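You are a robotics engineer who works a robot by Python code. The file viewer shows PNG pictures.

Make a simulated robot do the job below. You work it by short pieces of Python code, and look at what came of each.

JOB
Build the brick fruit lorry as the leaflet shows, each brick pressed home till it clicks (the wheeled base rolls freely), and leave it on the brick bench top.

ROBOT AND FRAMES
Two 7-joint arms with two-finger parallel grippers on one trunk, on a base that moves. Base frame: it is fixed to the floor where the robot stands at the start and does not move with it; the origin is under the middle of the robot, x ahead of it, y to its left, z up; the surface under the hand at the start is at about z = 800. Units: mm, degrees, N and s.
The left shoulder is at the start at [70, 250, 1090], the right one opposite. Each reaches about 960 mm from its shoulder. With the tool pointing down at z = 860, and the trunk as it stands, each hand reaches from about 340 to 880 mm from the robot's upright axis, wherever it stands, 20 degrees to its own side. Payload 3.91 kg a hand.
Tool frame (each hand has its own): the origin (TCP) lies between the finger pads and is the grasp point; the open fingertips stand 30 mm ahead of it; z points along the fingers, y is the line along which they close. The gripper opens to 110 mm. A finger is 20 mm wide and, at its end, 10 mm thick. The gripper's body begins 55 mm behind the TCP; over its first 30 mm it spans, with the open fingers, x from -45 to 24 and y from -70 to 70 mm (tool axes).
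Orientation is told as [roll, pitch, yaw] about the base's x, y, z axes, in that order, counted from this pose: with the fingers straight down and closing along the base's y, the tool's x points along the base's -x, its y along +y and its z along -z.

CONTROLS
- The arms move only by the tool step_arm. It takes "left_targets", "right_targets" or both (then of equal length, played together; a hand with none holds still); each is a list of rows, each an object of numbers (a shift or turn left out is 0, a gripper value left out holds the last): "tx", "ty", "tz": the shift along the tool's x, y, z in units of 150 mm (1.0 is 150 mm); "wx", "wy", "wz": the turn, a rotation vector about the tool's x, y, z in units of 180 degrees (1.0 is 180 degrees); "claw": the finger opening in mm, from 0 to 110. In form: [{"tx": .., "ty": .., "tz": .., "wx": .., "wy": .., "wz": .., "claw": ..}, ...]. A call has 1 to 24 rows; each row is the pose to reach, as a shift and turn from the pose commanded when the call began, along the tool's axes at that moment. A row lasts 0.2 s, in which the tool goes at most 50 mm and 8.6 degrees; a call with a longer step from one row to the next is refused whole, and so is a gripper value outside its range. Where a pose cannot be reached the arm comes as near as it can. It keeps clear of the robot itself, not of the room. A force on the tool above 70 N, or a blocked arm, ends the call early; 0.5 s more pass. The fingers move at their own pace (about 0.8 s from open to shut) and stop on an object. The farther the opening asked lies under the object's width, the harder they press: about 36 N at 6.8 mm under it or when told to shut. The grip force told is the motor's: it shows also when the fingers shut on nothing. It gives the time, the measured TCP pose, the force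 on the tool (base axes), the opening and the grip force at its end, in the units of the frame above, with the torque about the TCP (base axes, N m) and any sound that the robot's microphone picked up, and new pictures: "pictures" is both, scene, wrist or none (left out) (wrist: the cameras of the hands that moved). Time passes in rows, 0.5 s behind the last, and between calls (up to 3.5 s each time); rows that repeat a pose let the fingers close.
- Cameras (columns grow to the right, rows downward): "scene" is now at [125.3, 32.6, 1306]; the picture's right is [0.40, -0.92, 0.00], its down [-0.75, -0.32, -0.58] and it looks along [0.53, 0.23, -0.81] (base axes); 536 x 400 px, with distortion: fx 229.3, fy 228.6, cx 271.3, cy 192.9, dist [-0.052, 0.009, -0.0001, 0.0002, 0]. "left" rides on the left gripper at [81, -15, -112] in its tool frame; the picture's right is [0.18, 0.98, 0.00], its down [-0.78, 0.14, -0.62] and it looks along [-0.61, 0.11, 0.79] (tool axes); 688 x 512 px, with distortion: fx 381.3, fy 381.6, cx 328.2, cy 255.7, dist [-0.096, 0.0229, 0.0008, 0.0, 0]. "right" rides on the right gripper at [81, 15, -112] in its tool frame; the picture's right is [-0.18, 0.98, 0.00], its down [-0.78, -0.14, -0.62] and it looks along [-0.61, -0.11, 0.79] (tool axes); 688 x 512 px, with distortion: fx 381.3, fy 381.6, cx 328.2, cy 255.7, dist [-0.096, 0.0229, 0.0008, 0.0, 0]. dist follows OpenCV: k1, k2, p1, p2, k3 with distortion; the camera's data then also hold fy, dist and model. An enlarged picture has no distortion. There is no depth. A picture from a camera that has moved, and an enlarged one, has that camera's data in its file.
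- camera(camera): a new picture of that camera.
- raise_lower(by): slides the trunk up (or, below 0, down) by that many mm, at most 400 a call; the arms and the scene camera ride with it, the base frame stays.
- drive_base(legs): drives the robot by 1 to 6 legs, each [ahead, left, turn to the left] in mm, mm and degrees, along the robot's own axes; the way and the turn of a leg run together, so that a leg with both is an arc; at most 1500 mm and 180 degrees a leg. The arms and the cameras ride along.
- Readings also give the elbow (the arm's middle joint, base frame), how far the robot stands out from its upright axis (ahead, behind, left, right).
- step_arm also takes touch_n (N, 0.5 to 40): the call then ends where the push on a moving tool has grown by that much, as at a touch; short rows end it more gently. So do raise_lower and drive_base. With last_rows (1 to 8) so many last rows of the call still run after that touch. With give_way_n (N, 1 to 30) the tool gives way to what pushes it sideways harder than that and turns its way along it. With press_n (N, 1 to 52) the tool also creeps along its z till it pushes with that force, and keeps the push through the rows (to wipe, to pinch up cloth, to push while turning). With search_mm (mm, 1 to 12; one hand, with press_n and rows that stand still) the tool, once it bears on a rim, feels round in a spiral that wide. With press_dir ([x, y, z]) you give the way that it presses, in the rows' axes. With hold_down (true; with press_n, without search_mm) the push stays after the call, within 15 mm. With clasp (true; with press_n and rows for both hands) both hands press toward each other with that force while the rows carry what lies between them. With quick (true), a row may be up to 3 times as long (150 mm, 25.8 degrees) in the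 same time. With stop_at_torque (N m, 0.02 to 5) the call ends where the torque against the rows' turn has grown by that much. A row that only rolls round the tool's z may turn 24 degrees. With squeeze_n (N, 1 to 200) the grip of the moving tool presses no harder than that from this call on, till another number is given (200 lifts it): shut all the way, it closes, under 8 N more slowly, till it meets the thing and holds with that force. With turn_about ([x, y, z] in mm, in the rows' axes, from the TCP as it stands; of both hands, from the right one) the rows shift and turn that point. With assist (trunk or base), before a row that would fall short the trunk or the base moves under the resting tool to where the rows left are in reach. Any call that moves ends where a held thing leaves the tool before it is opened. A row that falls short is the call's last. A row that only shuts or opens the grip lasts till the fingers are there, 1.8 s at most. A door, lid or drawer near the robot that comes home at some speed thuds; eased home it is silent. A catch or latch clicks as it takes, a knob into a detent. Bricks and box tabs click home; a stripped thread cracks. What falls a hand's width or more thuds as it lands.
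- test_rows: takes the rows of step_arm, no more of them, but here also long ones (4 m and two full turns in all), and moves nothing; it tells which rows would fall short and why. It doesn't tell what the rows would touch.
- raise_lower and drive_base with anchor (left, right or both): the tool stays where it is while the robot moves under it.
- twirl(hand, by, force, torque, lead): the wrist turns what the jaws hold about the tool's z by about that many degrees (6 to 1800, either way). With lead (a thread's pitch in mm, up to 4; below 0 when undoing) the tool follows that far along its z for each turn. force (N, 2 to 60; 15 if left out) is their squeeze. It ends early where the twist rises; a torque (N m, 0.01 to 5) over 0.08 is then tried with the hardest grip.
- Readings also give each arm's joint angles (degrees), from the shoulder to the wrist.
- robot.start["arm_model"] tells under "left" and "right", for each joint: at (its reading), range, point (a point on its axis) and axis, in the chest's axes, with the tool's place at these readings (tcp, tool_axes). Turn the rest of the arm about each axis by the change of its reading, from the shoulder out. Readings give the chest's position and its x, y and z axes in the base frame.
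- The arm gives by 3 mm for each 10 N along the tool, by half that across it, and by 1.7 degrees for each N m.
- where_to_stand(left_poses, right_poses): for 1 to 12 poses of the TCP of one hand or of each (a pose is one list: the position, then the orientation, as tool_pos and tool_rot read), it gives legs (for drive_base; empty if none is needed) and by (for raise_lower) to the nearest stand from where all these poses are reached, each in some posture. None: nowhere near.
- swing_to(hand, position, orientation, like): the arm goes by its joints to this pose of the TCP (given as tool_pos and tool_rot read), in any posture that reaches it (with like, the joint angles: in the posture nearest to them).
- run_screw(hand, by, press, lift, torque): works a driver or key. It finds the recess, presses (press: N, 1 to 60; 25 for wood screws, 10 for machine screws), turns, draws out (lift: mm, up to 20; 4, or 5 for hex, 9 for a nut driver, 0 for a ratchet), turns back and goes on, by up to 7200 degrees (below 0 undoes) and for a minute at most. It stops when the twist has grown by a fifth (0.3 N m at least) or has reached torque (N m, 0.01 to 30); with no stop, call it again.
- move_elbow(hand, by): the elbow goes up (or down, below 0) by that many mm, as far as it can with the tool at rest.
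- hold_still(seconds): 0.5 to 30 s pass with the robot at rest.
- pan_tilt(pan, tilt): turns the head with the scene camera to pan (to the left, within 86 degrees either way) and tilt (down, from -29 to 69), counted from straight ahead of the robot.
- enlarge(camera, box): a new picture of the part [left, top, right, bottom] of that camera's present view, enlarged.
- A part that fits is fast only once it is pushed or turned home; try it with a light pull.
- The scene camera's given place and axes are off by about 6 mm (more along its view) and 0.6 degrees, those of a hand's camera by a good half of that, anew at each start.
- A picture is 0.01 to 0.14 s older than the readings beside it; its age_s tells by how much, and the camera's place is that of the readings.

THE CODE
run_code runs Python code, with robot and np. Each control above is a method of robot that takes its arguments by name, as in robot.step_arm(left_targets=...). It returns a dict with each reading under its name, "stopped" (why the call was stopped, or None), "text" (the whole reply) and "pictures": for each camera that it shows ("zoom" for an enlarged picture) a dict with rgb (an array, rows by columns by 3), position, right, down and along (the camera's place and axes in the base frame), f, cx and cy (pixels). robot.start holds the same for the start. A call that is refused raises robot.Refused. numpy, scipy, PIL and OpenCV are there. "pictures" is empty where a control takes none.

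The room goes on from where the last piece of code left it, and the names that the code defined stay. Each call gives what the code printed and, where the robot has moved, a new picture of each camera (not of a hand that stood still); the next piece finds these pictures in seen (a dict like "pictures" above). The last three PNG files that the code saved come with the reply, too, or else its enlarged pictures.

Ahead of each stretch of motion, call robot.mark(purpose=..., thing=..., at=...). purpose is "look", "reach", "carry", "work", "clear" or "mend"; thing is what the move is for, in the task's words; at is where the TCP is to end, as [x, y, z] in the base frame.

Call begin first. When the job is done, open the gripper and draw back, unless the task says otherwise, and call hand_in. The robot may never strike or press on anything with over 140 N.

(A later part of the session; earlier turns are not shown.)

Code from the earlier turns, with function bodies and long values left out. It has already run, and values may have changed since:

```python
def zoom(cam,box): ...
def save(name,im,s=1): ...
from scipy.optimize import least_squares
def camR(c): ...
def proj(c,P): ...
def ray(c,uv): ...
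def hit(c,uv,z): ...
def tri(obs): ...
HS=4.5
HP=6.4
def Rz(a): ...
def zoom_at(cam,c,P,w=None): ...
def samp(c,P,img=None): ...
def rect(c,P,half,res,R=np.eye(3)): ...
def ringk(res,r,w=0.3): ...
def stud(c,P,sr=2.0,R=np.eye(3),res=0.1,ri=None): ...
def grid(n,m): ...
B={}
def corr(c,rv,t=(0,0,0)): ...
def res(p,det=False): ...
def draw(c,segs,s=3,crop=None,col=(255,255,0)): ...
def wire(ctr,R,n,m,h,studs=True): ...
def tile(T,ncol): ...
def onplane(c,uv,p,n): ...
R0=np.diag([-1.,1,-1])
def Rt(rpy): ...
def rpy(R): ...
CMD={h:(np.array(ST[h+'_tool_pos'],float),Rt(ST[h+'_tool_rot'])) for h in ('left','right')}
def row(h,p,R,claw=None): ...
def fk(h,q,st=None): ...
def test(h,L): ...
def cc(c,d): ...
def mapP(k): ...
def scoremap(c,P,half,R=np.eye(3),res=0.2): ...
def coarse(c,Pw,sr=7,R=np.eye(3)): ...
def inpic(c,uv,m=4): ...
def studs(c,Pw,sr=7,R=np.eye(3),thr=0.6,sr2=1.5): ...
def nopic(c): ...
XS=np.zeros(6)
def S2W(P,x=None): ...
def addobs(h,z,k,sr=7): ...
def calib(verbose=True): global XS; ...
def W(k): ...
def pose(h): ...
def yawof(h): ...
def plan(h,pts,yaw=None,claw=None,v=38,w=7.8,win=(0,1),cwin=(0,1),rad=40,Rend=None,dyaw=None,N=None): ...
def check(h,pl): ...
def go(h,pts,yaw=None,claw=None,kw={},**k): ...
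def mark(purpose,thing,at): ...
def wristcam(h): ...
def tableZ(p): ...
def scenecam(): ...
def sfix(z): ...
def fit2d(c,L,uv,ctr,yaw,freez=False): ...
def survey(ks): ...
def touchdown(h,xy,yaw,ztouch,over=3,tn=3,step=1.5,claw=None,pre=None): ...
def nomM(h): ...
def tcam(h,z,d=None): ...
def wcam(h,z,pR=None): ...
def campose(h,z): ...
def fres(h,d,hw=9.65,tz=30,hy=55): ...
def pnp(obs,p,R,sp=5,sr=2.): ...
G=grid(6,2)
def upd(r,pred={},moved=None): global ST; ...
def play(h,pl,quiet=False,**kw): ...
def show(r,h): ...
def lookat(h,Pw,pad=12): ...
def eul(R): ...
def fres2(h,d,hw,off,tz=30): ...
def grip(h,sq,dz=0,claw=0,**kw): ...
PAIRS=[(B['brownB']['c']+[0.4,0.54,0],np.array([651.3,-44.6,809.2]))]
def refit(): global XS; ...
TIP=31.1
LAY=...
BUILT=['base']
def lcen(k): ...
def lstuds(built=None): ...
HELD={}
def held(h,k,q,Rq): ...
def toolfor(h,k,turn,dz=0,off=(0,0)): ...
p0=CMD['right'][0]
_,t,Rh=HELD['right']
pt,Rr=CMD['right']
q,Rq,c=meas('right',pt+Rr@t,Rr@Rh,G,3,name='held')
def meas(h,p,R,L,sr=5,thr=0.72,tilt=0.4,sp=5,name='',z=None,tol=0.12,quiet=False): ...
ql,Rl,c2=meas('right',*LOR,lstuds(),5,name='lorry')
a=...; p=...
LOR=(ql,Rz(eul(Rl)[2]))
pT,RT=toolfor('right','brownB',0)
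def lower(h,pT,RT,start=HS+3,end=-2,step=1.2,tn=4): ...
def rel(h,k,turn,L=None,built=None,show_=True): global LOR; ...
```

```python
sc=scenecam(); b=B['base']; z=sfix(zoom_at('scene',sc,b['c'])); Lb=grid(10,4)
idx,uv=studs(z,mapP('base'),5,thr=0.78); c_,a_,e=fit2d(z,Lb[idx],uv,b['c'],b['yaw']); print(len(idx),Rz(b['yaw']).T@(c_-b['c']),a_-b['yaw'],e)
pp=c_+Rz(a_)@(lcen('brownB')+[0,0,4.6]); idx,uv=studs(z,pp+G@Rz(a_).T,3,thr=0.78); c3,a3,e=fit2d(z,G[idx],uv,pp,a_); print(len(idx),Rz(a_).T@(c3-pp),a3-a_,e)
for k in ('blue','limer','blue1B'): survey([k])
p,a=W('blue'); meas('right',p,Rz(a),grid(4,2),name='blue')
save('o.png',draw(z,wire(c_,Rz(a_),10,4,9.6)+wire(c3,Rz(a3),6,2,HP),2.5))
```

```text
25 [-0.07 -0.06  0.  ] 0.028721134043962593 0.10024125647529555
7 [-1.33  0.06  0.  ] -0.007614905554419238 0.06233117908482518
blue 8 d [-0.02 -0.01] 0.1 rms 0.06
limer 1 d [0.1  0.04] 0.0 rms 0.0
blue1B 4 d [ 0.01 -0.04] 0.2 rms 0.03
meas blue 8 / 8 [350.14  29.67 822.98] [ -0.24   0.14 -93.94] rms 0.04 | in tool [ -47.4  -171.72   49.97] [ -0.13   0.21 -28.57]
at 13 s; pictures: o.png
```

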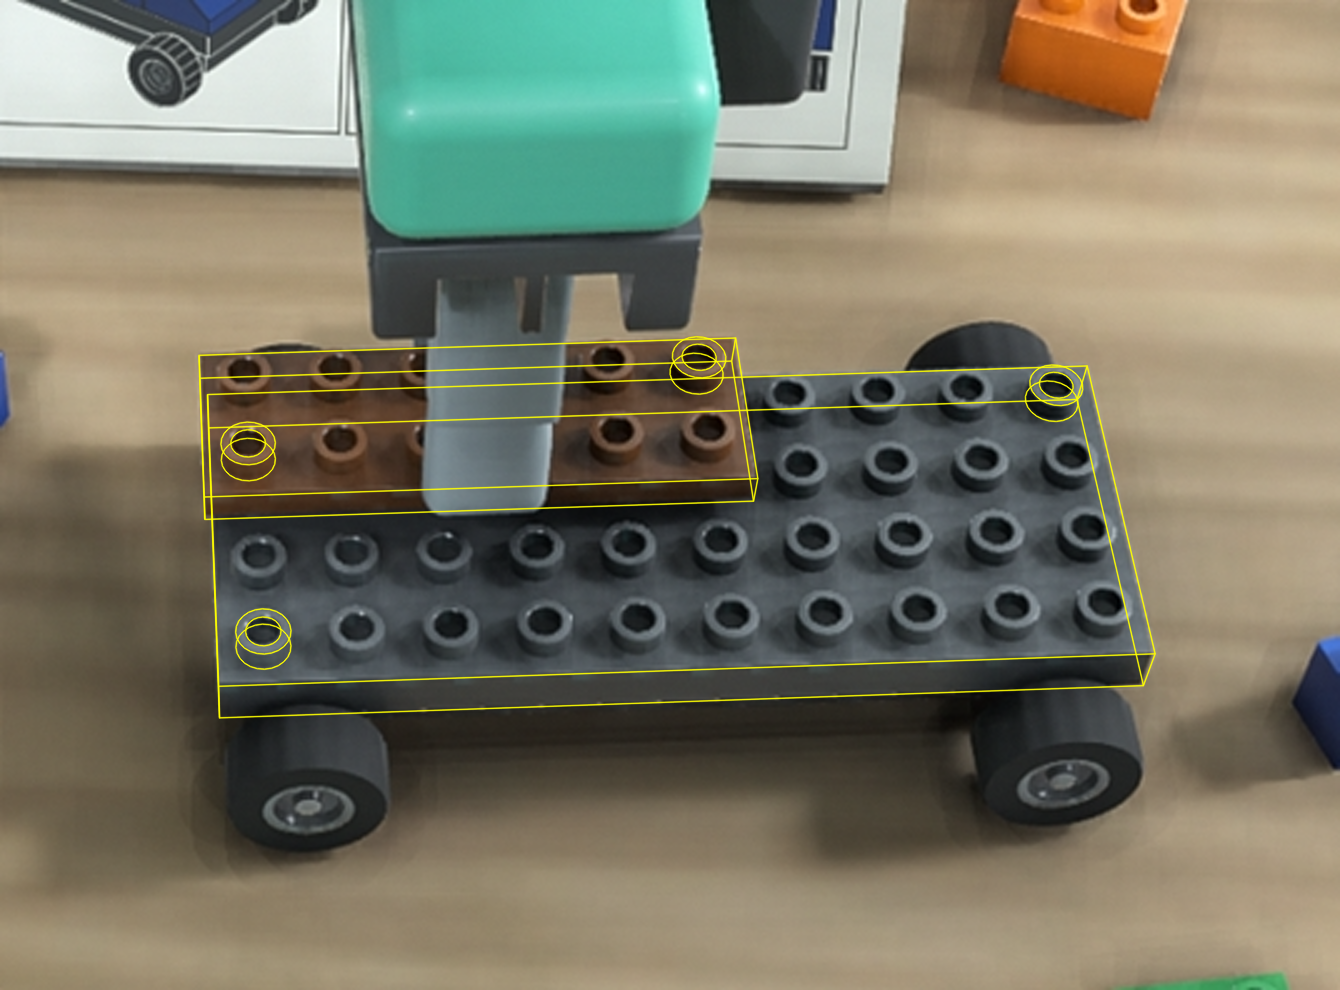

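```python
def robust2d(z,L,idx,uv,ctr,yaw,tol=0.35):
    while True:
        c_,a_,e=fit2d(z,L[idx],uv,ctr,yaw); er=np.linalg.norm(proj(z,c_+L[idx]@Rz(a_).T)-uv,axis=1)
        if er.max()<tol or len(idx)<=2: return c_,a_,e,idx,uv
        k=er.argmax(); idx=np.delete(idx,k); uv=np.delete(uv,k,0)
def scenelorry(built=None,sr=5,quiet=False):
    b=B['base']; sc=scenecam(); z=sfix(zoom_at('scene',sc,b['c']+[0,0,20])); L=lstuds(built)
    idx,uv=studs(z,b['c']+L@Rz(b['yaw']).T,sr,thr=0.76)
    if len(idx)<3: 
        print('scene: lorry hidden'); return None
    c_,a_,e,idx,uv=robust2d(z,L,idx,uv,b['c'],b['yaw'])
    if not quiet: print('scene lorry',len(idx),'moved',(Rz(b['yaw']).T@(c_-b['c']))[:2],round(a_-b['yaw'],2),'rms',round(e,2))
    if len(idx)>=5: b['c'],b['yaw']=c_,a_
    return z
def inframe(c,p,R):
    o=dict(c); o['position']=R.T@(c['position']-p)
    for k in ('right','down','along'): o[k]=R.T@c[k]
    return o
def rel(h,k,turn,built=None,pic=True):
    global LOR
    b=B[k]; L=grid(b['n'],b['m']); _,t,Rh=HELD[h]; pt,Rr=CMD[h]
    tl=1.5 if b['m']>1 else 0.3
    q,Rq,c=meas(h,pt+Rr@t,Rr@Rh,L,3,name=k,tilt=tl,sp=1.5 if len(L)>1 else 1); o1=meas.last
    ql,Rl,c2=meas(h,*LOR,lstuds(built),5,name='lorry',tilt=0.25)
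    pb,Rb=Rl.T@(q-ql),Rl.T@Rq; print('   hand only',pb-lcen(k),eul(Rb@Rz(-turn)))
    z=scenelorry(built); obs=[(inframe(o1[0],ql,Rl),o1[1],o1[2])]; zs=None
    if z is not None:
        zs=inframe(z,B['base']['c'],Rz(B['base']['yaw'])); idx,uv=studs(zs,pb+L@Rb.T,0,thr=0.76,sr2=1.6)
        if len(idx):
            e=(hit(zs,uv,pb[2])-(pb+L[idx]@Rb.T))[:,:2]; ok=np.linalg.norm(e-np.median(e,0),axis=1)<0.4
            print('   scene sees',ok.sum(),'diff',e[ok].mean(0))
            if ok.sum(): obs.append((zs,L[idx][ok],uv[ok]))
    if len(obs)>1: pb,Rb,e=pnp(obs,pb,Rb,1,np.array([.15,.15,.3]))
    held(h,k,ql+Rl@pb,Rl@Rb); LOR=(ql,Rl)
    d=pb-lcen(k); an=eul(Rb@Rz(-turn)); print('>>',k,'off its place (u,v,z)',d,'angles',an)
    if pic:
        T=[draw(c2,wire(ql,Rl,10,4,9.6)+wire(ql+Rl@pb,Rl@Rb,b['n'],b['m'],b['h']),1)]
        if zs is not None: T.append(draw(zs,wire(pb,Rb,b['n'],b['m'],b['h']),1.3))
        save('o.png',tile(T,2))
    return d,an
def nudge(h,duvz,dyaw=0,**kw):
    p,R=CMD[h]; Rl=Rz(eul(LOR[1])[2]); return play(h,[(p+Rl@np.array(duvz,float),Rz(dyaw)@R,None)],**kw)
r=nudge('right',[1.3,-0.45,0.6],0.1)
d,an=rel('right','brownB',0)
```

```text
[right] t=14.1 est [486.71 143.14 872.79] [ -0.15  -0.04 -65.24] F [-0.4, -0.2, 1.0] T [-0.03, -0.01, 0.01] w 24.8 gf 17.7 | 
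meas brownB 9 / 12 [486.62 143.34 846.11] [  0.29  -0.07 -65.33] rms 0.22 | in tool [ 0.23  0.08 26.68] [ 0.44 -0.03 -0.09]
meas lorry 10 / 40 [486.26 106.92 835.09] [ -0.11  -0.14 -65.2 ] rms 0.19 | in tool [-32.68 -15.48  37.76] [ 0.04 -0.1   0.03]
   hand only [-0.88 -0.41  4.72] [ 0.4   0.07 -0.12]
scene lorry 23 moved [0.58 0.09] 0.02 rms 0.08
   scene sees 8 diff [-0.13 -0.72]
>> brownB off its place (u,v,z) [-0.69 -0.49  4.25] angles [ 0.34 -0.11 -0.11]
at 14 s; pictures: scene, o.png
```

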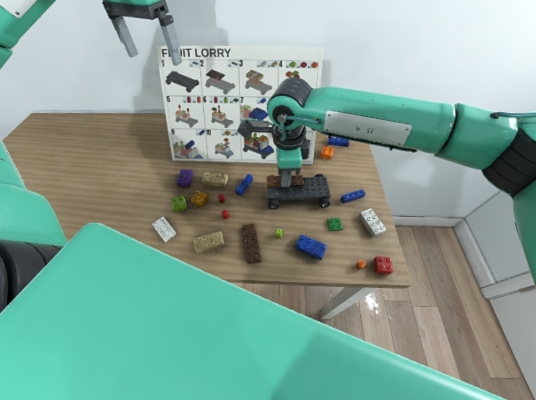

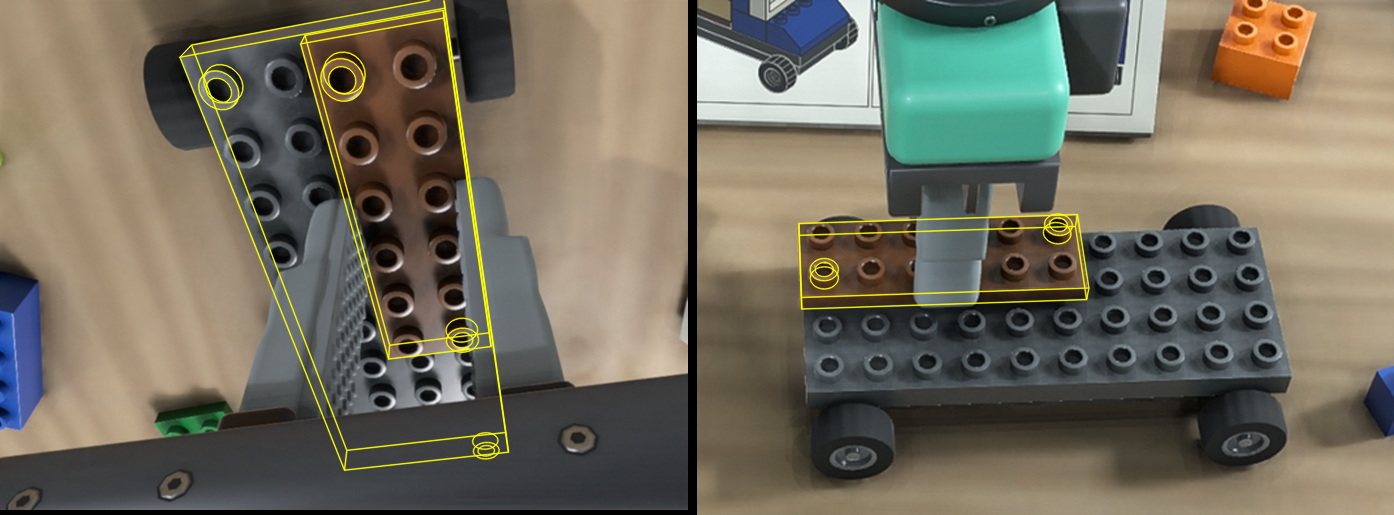

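```python
def press(h,F,n=5,**kw):
    p,R=CMD[h]; r=robot.step_arm(**{h+'_targets':[dict(tx=0.)]*n},press_n=F,**kw); upd(r,{h:(p,R,True)}); show(r,h); return r
mark('work','brown 2x6 plate',toolfor('right','brownB',0)[0])
r=press('right',25); print(r['text'])
d,an=rel('right','brownB',0)
```

```text
[right] t=15.2 est [486.32 143.44 871.26] [ -0.02   0.01 -65.23] F [0.1, 0.4, 24.2] T [0.02, -0.03, 0.0] w 24.9 gf 18.0 | 
time_s: 15.2
left_tool_pos: [511.0, 464.1, 1111.2]
left_tool_rot: [-0.2, 0.1, 0.1]
left_contact_force: [-0.6, 0.1, 0.6]
left_mean force: [0.12, -0.04, -0.05]
left_wrist_torque: [0.03, 0.0, 0.02]
left_width: 109.9
left_grasp_force: 0.0
left_joint angles: [108.3, 70.2, -80.3, 98.7, 101.0, -115.4, 31.6]
left_elbow: [212.2, 620.0, 1144.5]
right_tool_pos: [485.5, 144.1, 870.9]
right_tool_rot: [0.2, 0.1, -65.2]
right_contact_force: [0.1, 0.4, 24.2]
right_mean force: [0.98, 0.55, 17.34]
right_wrist_torque: [0.02, -0.03, 0.0]
right_width: 24.9
right_grasp_force: 18.0
right_joint angles: [89.8, -0.3, -93.6, 90.5, -90.5, 86.1, -23.8]
right_elbow: [468.6, -227.5, 1085.0]
right joints allow a turn about the tool's z of: [200.0, -140.0]
trunk travel left (down, up): [-524.0, 416.0]
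robot x, y, heading: [1.5, 2.6, 0.0]
stands out: [568.0, 290.0, 694.0, 308.0]
chest position: [3.1, 2.3, 1088.7]
chest axes: [[1.0, 0.0, -0.002], [0.0, 1.0, -0.0016], [0.002, 0.0016, 1.0]]
head pan, tilt: [23.4, 54.2]
meas brownB 10 / 12 [486.32 143.6  844.68] [  0.13  -0.29 -65.28] rms 0.25 | in tool [ 0.14  0.08 26.58] [ 0.16 -0.3  -0.05]
meas lorry 9 / 40 [484.9  107.79 835.16] [ -0.19  -0.21 -65.26] rms 0.19 | in tool [-31.78 -16.21  36.1 ] [-0.16 -0.22 -0.03]
   hand only [0.11 0.25 3.29] [ 0.32 -0.08 -0.03]
scene lorry 24 moved [-1.66 -0.22] -0.05 rms 0.09
   scene sees 8 diff [-0.11 -0.45]
>> brownB off its place (u,v,z) [0.21 0.2  3.04] angles [ 0.27 -0.13 -0.04]
at 15 s; pictures: scene, o.png
```

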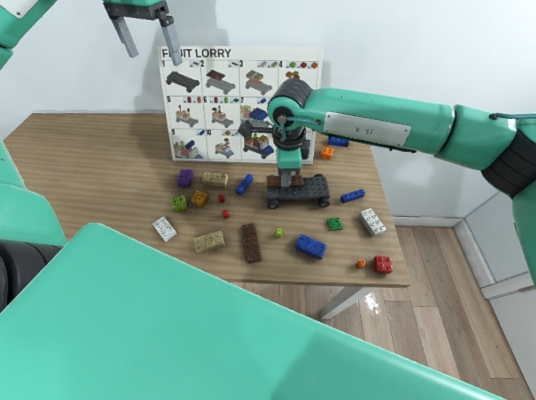

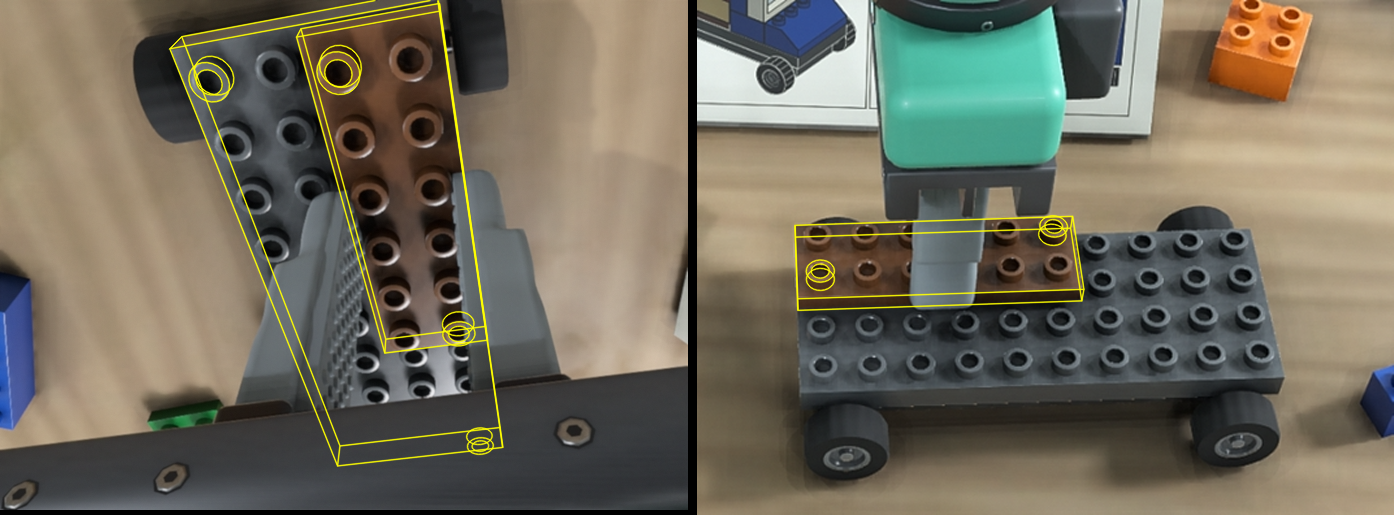

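```python
r=press('right',42,6)
d,an=rel('right','brownB',0)
```

```text
[right] t=16.6 est [486.42 143.87 868.21] [  0.08   0.07 -65.25] F [0.1, -0.2, 41.9] T [-0.05, 0.05, 0.0] w 24.9 gf 17.4 | heard: click
meas brownB 10 / 12 [486.45 144.06 841.83] [  0.02  -0.39 -65.29] rms 0.26 | in tool [ 0.13  0.08 26.37] [-0.06 -0.45 -0.04]
meas lorry 8 / 40 [485.07 108.3  835.56] [ -0.36  -0.35 -65.25] rms 0.17 | in tool [-31.78 -16.16  32.58] [-0.44 -0.42 -0.  ]
   hand only [0.14 0.18 0.17] [ 0.38 -0.03 -0.04]
scene lorry 24 moved [-0.54  0.02] 0.0 rms 0.09
   scene sees 8 diff [-0.12 -0.33]
>> brownB off its place (u,v,z) [ 0.21  0.15 -0.01] angles [ 0.35 -0.08 -0.04]
at 17 s; pictures: scene, right, o.png
```

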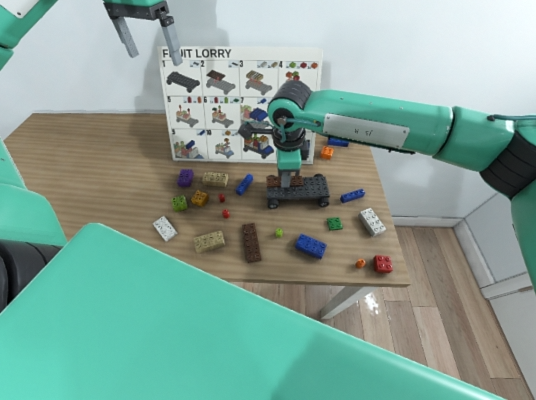

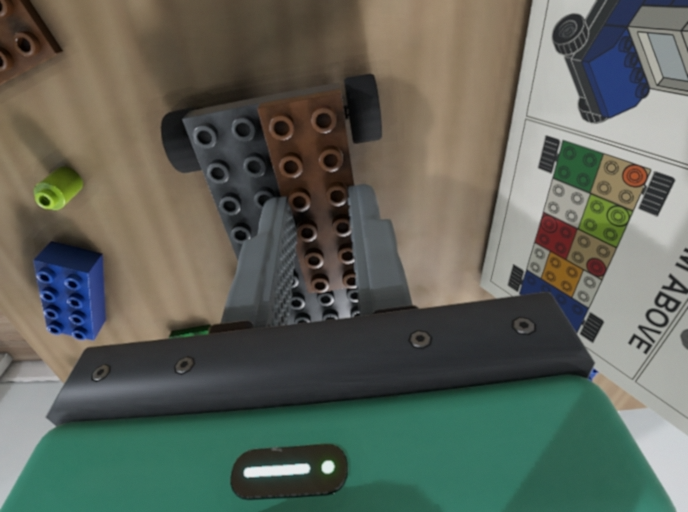

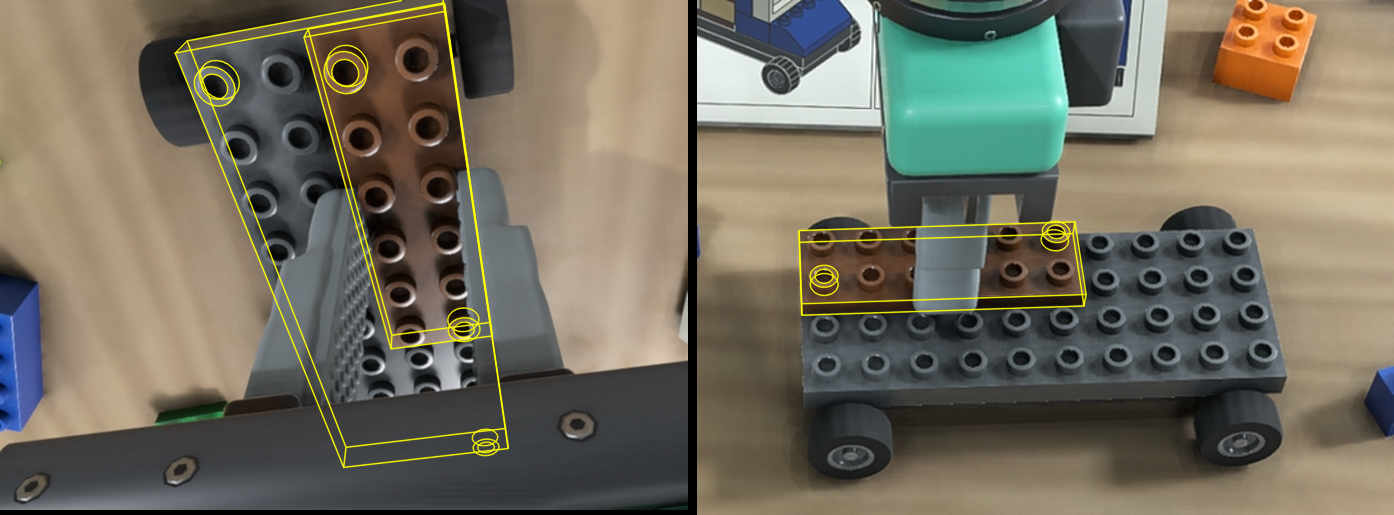

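```python
BUILT.append('brownB')
PAIRS+=[(B['blue']['c'],np.array([350.15,30.4,823.3])),(B['brownA']['c'],np.array([311.17,162.2,810.4])),(B['base']['c'],np.array([485.0,108.0,835.3]))]; refit(); print(XS)
def release(h,op,up,thing):
    p,R=CMD[h]; mark('clear',thing,p+[0,0,up])
    return [(p+[0,0,0.3],R,op)]
def leave(h,op,pts,yaw,claw,cw=0.25,**k):
    "open a little, then rise and travel on in one flowing call"
    p,R=CMD[h]; pl=[(p.copy(),R,op)]+plan(h,pts,yaw,claw,cwin=(cw,1),**k)
    if not check(h,pl): raise RuntimeError('not in reach')
    return play(h,pl)
p,a=W('brownA'); print(p,a)
p0=CMD['right'][0]; hov=p+[0,0,TIP+10]
mark('reach','second brown 2x6 plate',p+[0,0,TIP-HS])
r=leave('right',34,[p0+[0,0,45],hov+[0,0,45],hov],a-90,93.5,win=(0.2,0.85))
q,Rq,c=meas('right',p,Rz(a),G,name='brownA'); scenelorry()
save('o.png',draw(c,wire(q,Rq,6,2,HP),1.5))
```

```text
[ 0.11  0.11 -1.2   5.17  2.34 -1.82]
[311.48 161.53 810.47] 33.879179247789494
[right] t=20.0 est [310.97 161.27 835.11] [  0.04  -0.02 -56.18] F [2.9, -0.9, 10.3] T [-0.11, 0.02, -0.01] w 93.1 gf 0.1 | 
meas brownA 12 / 12 [311.85 160.4  808.19] [-0.19  0.24 33.95] rms 0.1 | in tool [-1.21  0.22 26.92] [-0.16  0.28 90.14]
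scene: lorry hidden
at 20 s; pictures: scene, right, o.png
```

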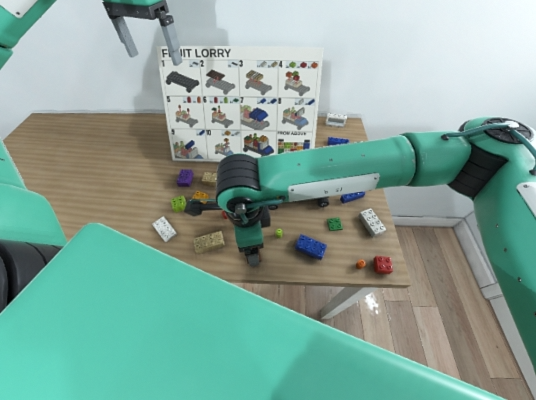

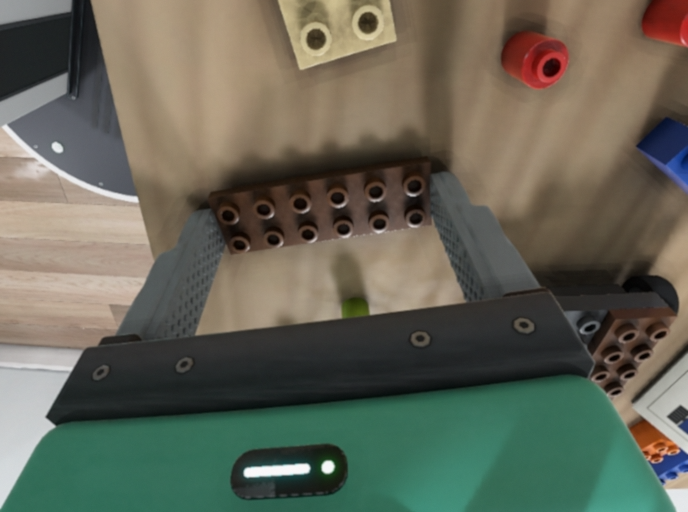

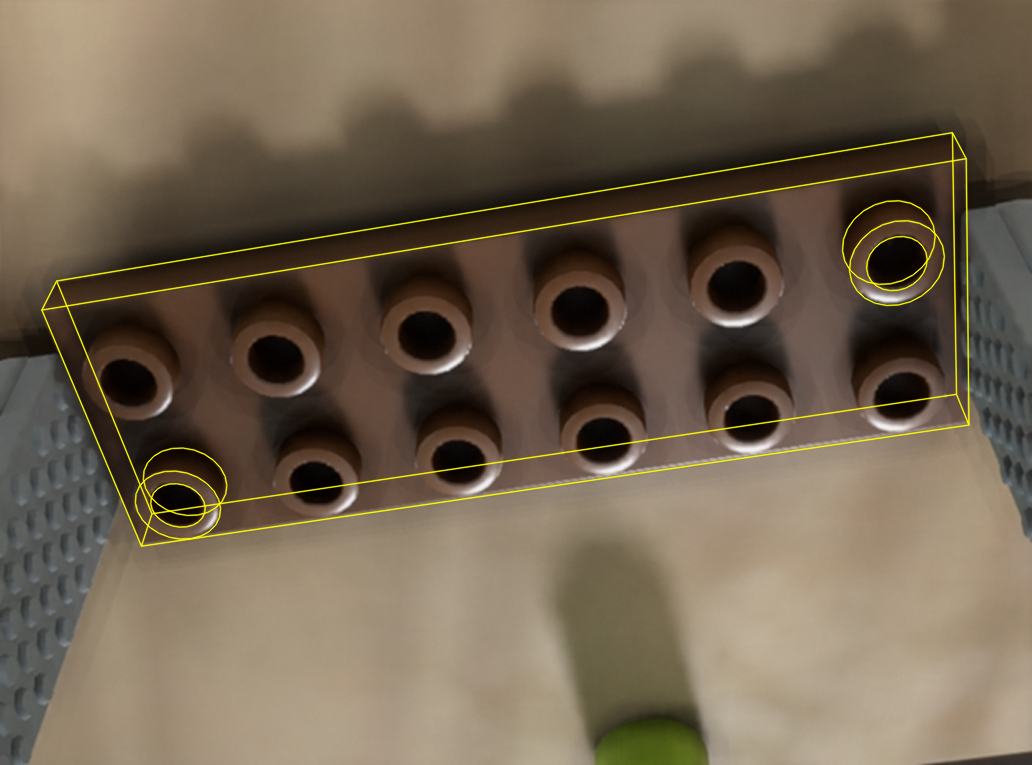

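```python
p,R=CMD['right']
r=robot.step_arm(right_targets=[dict(tz=-4.3/150),dict(tz=-4.3/150,claw=0.)],squeeze_n=20); upd(r,{'right':(p,R,True)}); show(r,'right')
q,Rq,c=meas('right',q,Rq,G,name='brownA'); held('right','brownA',q,Rq)
p,a=W('base'); LOR=(p,Rz(a))
ql,Rl,c2=meas('right',*LOR,lstuds(),7,name='lorry')
save('o.png',draw(c2,wire(ql,Rl,10,4,9.6),1.5))
```

```text
[right] t=20.6 est [310.67 161.01 835.49] [ -0.    -0.04 -56.18] F [0.8, 0.0, -0.6] T [-0.01, 0.01, -0.04] w 88.8 gf 17.2 | 
meas brownA 12 / 12 [311.41 159.93 808.22] [-0.28  0.13 33.98] rms 0.13 | in tool [-1.3   0.02 27.27] [-0.24  0.13 90.17]
Traceback (most recent call last):
  File "code33", line 6, in <module>
    ql,Rl,c2=meas('right',*LOR,lstuds(),7,name='lorry')
             ~~~~^^^^^^^^^^^^^^^^^^^^^^^^^^^^^^^^^^^^^^
  File "code26", line 4, in meas
    if len(idx)==0: raise RuntimeError('not seen '+name)
                    ^^^^^^^^^^^^^^^^^^^^^^^^^^^^^^^^^^^^
RuntimeError: not seen lorry
at 21 s; pictures: scene, right, 171_zoom.png, 172_zoom.png
```

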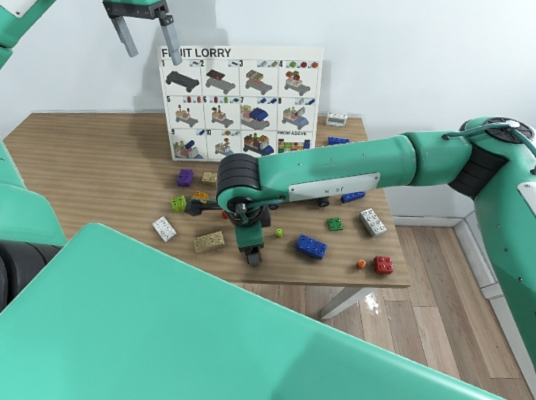

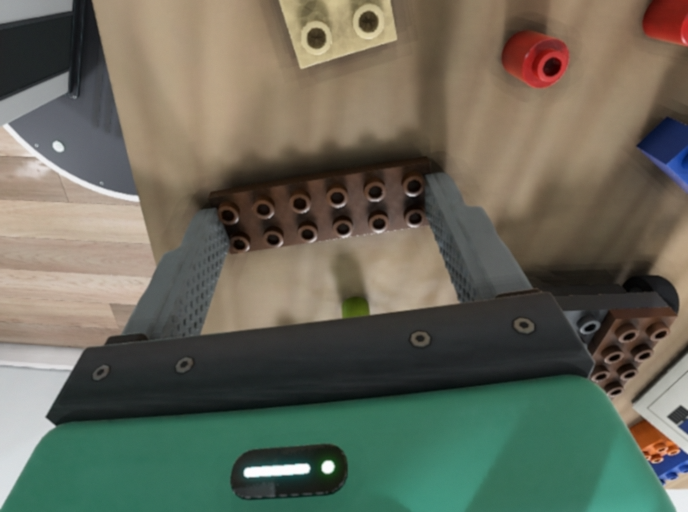

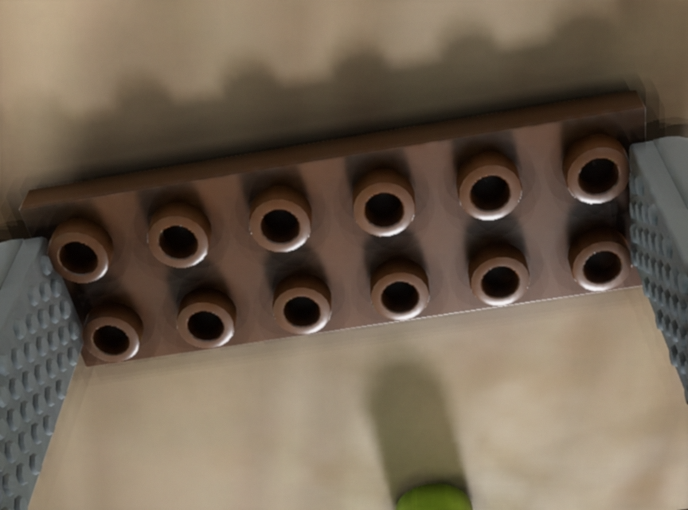

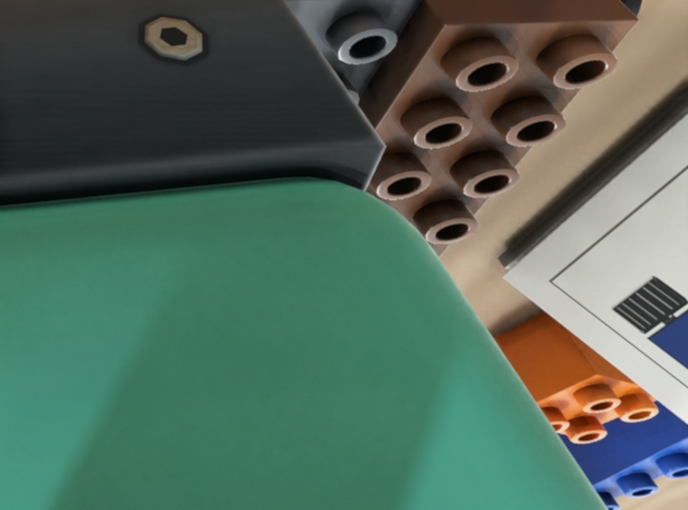

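```python
z=lookat('right',LOR[0]+lstuds()@LOR[1].T); c=wcam('right',z)
P=LOR[0]+LOR[1]@lcen('brownB')
for nm,px in (('02',(487,72)),('03',(583,70)),('12',(442,131)),('13',(537,130))): print(nm,LOR[1].T@(hit(c,np.array(px,float),P[2]-2)-LOR[0]))
save('o.png',draw(c,wire(P,LOR[1],6,2,HP),1.5))
```

```text
02 [-73.17   5.25   4.4 ]
03 [-73.52  20.91   4.4 ]
12 [-57.26   5.4    4.4 ]
13 [-57.39  21.95   4.4 ]
at 21 s; pictures: o.png
```

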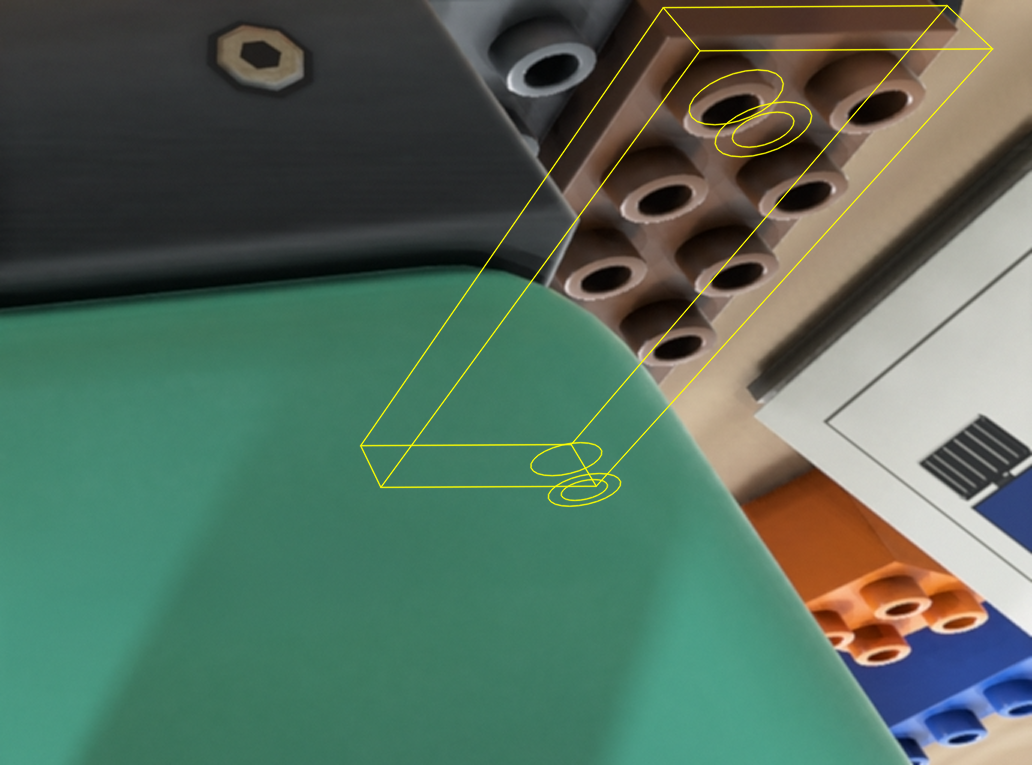

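```python
KZ=0.40
def carry(h,k,turn,thing,dz=13,off=(0,0),lift=None,via=[],win=(0.15,0.85),over=20):
    pT,RT=toolfor(h,k,turn,dz,off); mark('carry',thing,toolfor(h,k,turn)[0]); p0=CMD[h][0]
    zc=lift or pT[2]+over
    pts=[np.array([p0[0],p0[1],zc])]+via+[np.array([pT[0],pT[1],max(pT[2]+over,min(zc,pT[2]+45))]),pT]
    return go(h,pts,rpy(RT)[2],win=win)
r=carry('right','brownA',180,'second brown 2x6 plate',13,(0,-0.8))
d,an=rel('right','brownA',180)
```

```text
[right] t=23.8 est [456.21 130.89 882.58] [-0.03  0.05 24.23] F [-0.1, 0.0, -0.2] T [-0.01, 0.04, -0.01] w 88.6 gf 21.8 | 
meas brownA 10 / 12 [457.12 131.23 855.45] [ -0.12   1.04 114.01] rms 0.26 | in tool [-1.   -0.05 27.14] [-0.17  1.01 89.77]
meas lorry 8 / 40 [483.91 109.88 834.7 ] [  0.04  -0.16 -63.78] rms 0.05 | in tool [-16.69 -30.5   47.89] [  0.1   -0.13 -88.02]
   hand only [ 1.06  1.41 14.45] [ 0.07 -0.89 -2.21]
scene lorry 9 moved [-1.09 -0.14] 1.5 rms 0.08
   scene sees 10 diff [0.04 0.  ]
>> brownA off its place (u,v,z) [ 1.07  1.42 14.41] angles [ 0.06 -0.85 -2.22]
at 24 s; pictures: scene, right, o.png
```

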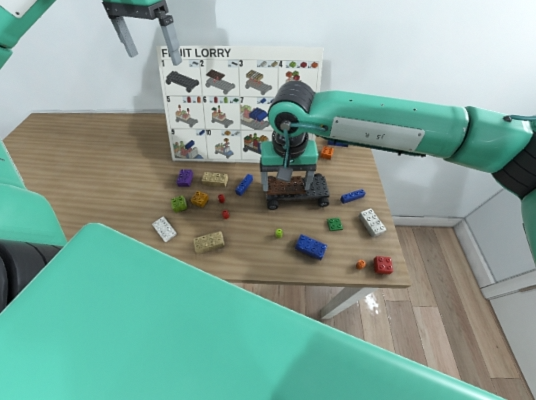

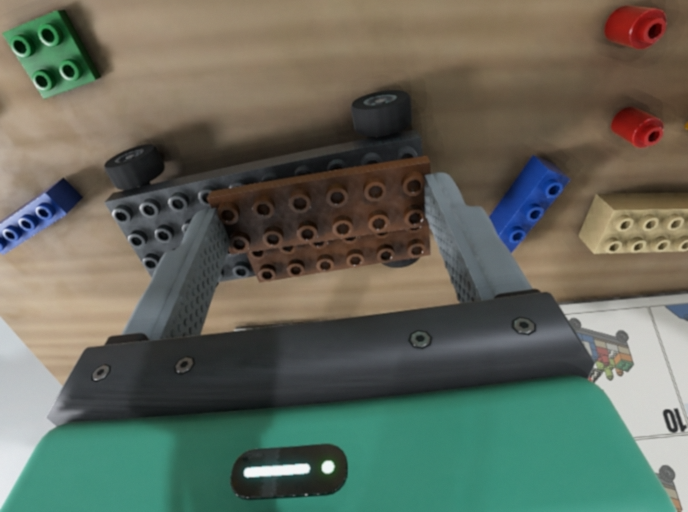

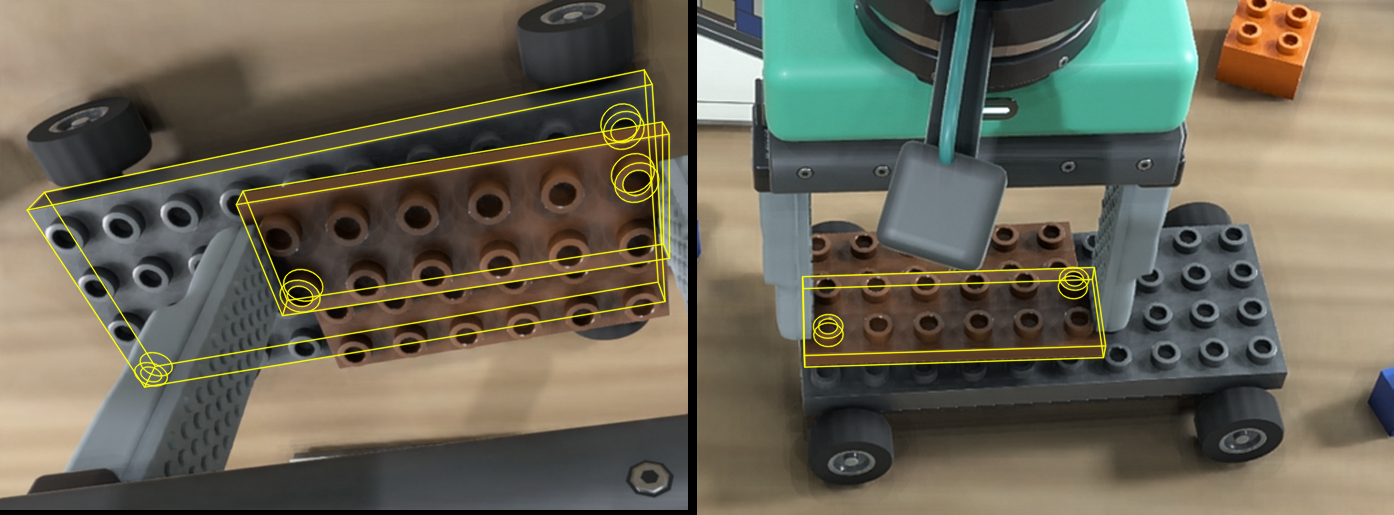

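```python
def toolfor(h,k,turn,dz=0,off=(0,0),level=True):
    _,t,Rh=HELD[h]; pl,Rl=LOR; Rb=Rl@Rz(turn); R=Rb@Rh.T
    if level:
        Rw=Rt([0,0,rpy(R)[2]]); R=Rw
    return pl+Rl@(lcen(k)+[off[0],off[1],dz])-R@t,R
def lower(h,k,turn,off=(0,0),start=8.5,end=1,step=1.3,tn=3):
    pT,RT=toolfor(h,k,turn,0,off); p0,Ra=CMD[h]; pl=[]
    if p0[2]>pT[2]+start+2.5: pl.append((np.array([pT[0],pT[1],(p0[2]+pT[2]+start)/2]),RT,None))
    for dz in np.arange(start,end-1e-6,-step): pl.append((pT+[0,0,dz],RT,None))
    return play(h,pl,touch_n=tn)
r=lower('right','brownA',180,(0,-0.6))
d,an=rel('right','brownA',180)
```

```text
[right] t=26.0 est [454.23 130.85 873.27] [-0.01  0.07 26.42] F [-0.3, -0.1, -0.6] T [0.03, -0.03, -0.03] w 88.6 gf 21.0 | stopped in row 7 (right hand): the force on the tool changed by as much as was asked; the commanded pose now lies on the row's line, as far along as the tool got
meas brownA 9 / 12 [455.08 131.23 846.2 ] [  0.09   1.05 116.23] rms 0.18 | in tool [-0.96 -0.02 27.07] [ 0.03  1.04 89.81]
meas lorry 14 / 40 [484.13 109.81 835.59] [ -0.22  -0.21 -63.98] rms 0.16 | in tool [-17.46 -32.13  37.67] [ -0.15  -0.2  -90.4 ]
   hand only [ 0.04 -0.75  4.26] [ 0.13 -0.84  0.21]
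scene lorry 17 moved [ 0.03 -0.25] 0.01 rms 0.07
   scene sees 10 diff [0.04 0.04]
>> brownA off its place (u,v,z) [ 0.05 -0.75  4.26] angles [ 0.12 -0.77  0.2 ]
at 26 s; pictures: scene, right, o.png
```

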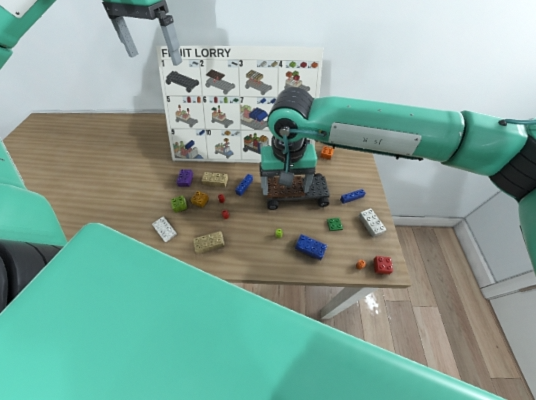

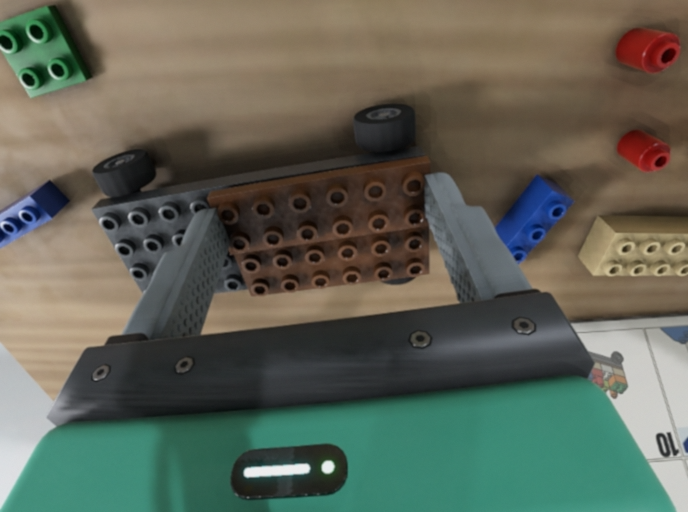

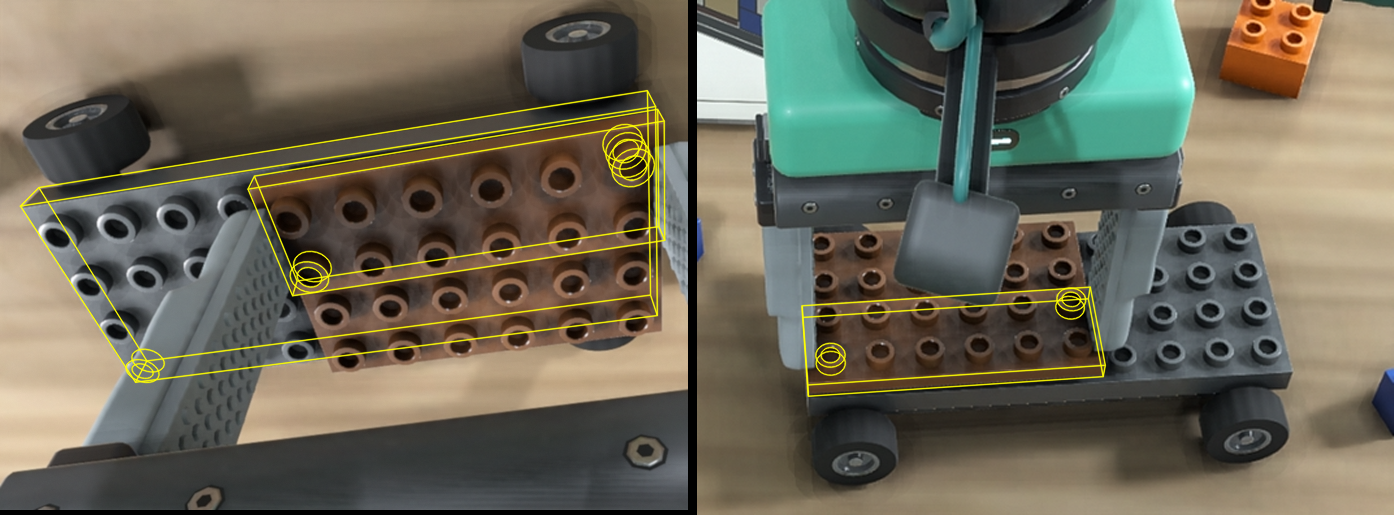

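```python
LOAD={'left':0,'right':0}
def press(h,F,n=7,shift=(0,0),**kw):
    p,R=CMD[h]; dw=Rz(eul(LOR[1])[2])@np.array([shift[0],shift[1],0.]); rw=row(h,p+dw,R)
    r=robot.step_arm(**{h+'_targets':[rw]*n},press_n=F,**kw); upd(r,{h:(p+dw,R,True)}); show(r,h); LOAD[h]=max(r[h+'_contact_force'][2],0); return r
mark('work','second brown 2x6 plate',toolfor('right','brownA',180)[0])
r=press('right',42,8,(0,0.4))
d,an=rel('right','brownA',180)
```

```text
[right] t=27.7 est [454.58 133.03 868.  ] [-0.01 -0.1  26.41] F [0.0, 0.1, 41.4] T [-0.12, 0.02, -0.05] w 88.7 gf 21.6 | heard: click
meas brownA 9 / 12 [455.53 133.47 841.34] [  0.1    1.15 116.19] rms 0.19 | in tool [-1.   -0.03 26.66] [ 0.2   1.14 89.78]
meas lorry 9 / 40 [484.11 111.9  841.49] [ -0.23  -0.57 -63.57] rms 0.16 | in tool [-17.01 -32.05  26.54] [ -0.32  -0.57 -89.98]
   hand only [-0.03  0.   -6.29] [ 0.13 -0.58 -0.24]
scene lorry 4 moved [-0.74  5.27] 0.23 rms 0.1
>> brownA off its place (u,v,z) [-0.03  0.   -6.29] angles [ 0.13 -0.58 -0.24]
at 28 s; pictures: scene, right, o.png
```

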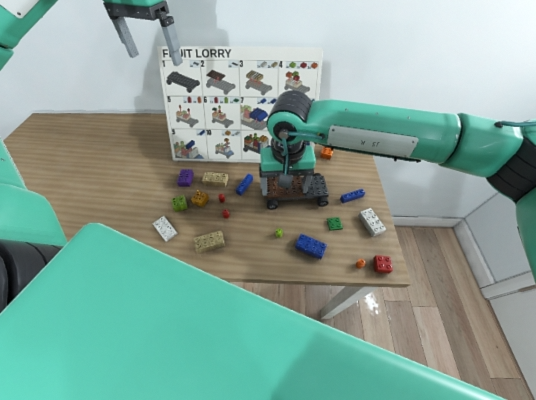

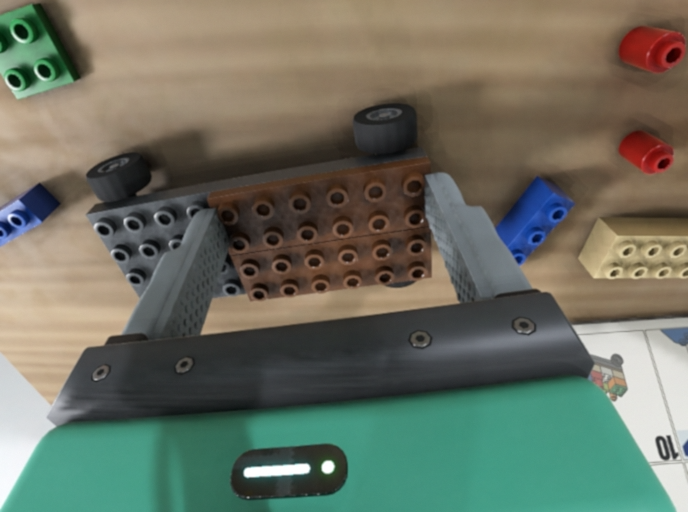

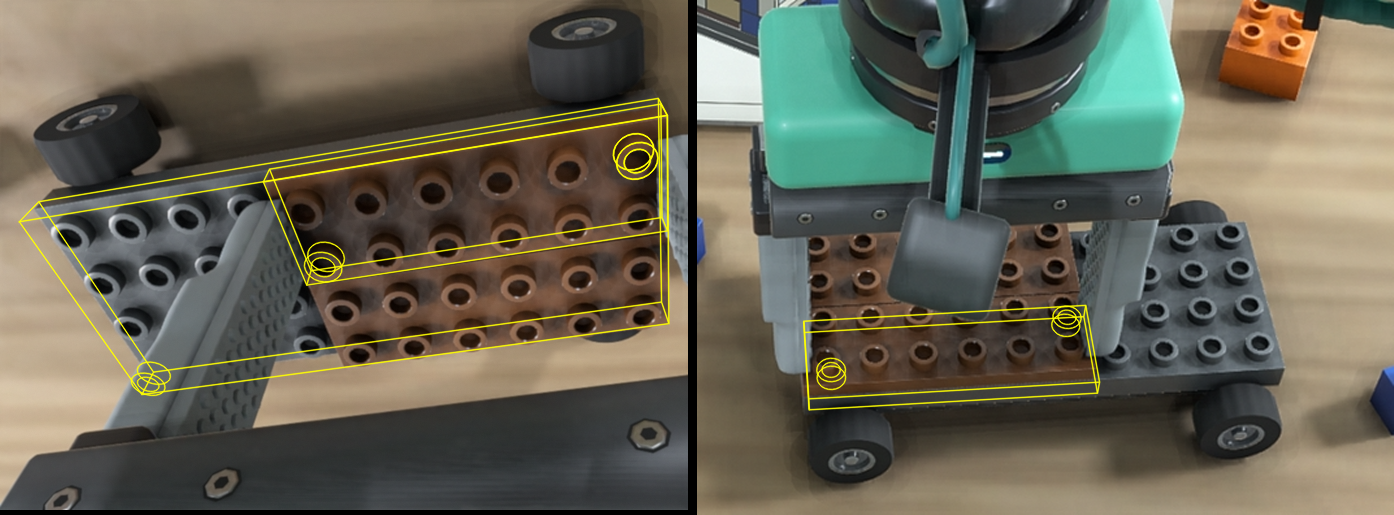

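```python
BUILT.append('brownA')
LOR=(LOR[0]-[0,0,6.3],LOR[1])
ql,Rl,c2=meas('right',*LOR,lstuds(),3,name='lorry',tilt=3); print(meas.last[1][:,:2].tolist())
for k in ('redrA','redrB','tanA','blue1A','blue1B'):
    p,a=W(k); b=B[k]
    try: print(p); meas('right',p,Rz(a),grid(b['n'],b['m']),name=k,tilt=3 if b['m']>1 else .2)
    except Exception as e: print(e)
scenelorry()
sc=scenecam(); z=zoom_at('scene',sc,B['base']['c']); save('o.png',z['rgb'],2.5)
```

```text
meas lorry 24 / 40 [484.26 111.81 835.12] [ -0.22  -0.57 -63.57] rms 0.15 | in tool [-17.09 -32.21  32.91] [ -0.31  -0.57 -89.98]
[[-72.0, -8.0], [-72.0, 8.0], [-72.0, 24.0], [-56.0, -8.0], [-56.0, 8.0], [-56.0, 24.0], [-40.0, -24.0], [-40.0, -8.0], [-24.0, -24.0], [-24.0, -8.0], [-24.0, 8.0], [-8.0, -24.0], [-8.0, -8.0], [-8.0, 8.0], [-8.0, 24.0], [8.0, 8.0], [8.0, 24.0], [24.0, 24.0], [40.0, -24.0], [56.0, -24.0], [56.0, -8.0], [72.0, -24.0], [72.0, -8.0], [72.0, 8.0]]
[391.35 284.02 823.35]
meas redrA 1 / 1 [390.95 282.93 822.12] [ 0.   0.  -1.2] rms 0.0 | in tool [ -9.61 162.56  45.88] [ -0.04   0.09 -27.61]
[352.57 250.23 823.36]
not seen redrB
[440.69 331.92 823.35]
not seen tanA
[455.54 248.19 823.16]
meas blue1A 2 / 4 [455.5  248.25 820.97] [-0.    0.   -6.47] rms 0.01 | in tool [-51.99 102.8   47.11] [ -0.05   0.09 -32.87]
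[528.13 -33.3  822.48]
meas blue1B 1 / 4 [528.49 -33.76 823.18] [  0.     0.   -48.46] rms 0.0 | in tool [   8.06 -182.25   44.83] [ -0.09   0.03 -74.87]
scene lorry 14 moved [-1.78  0.79] 0.36 rms 0.1
at 28 s; pictures: o.png
```

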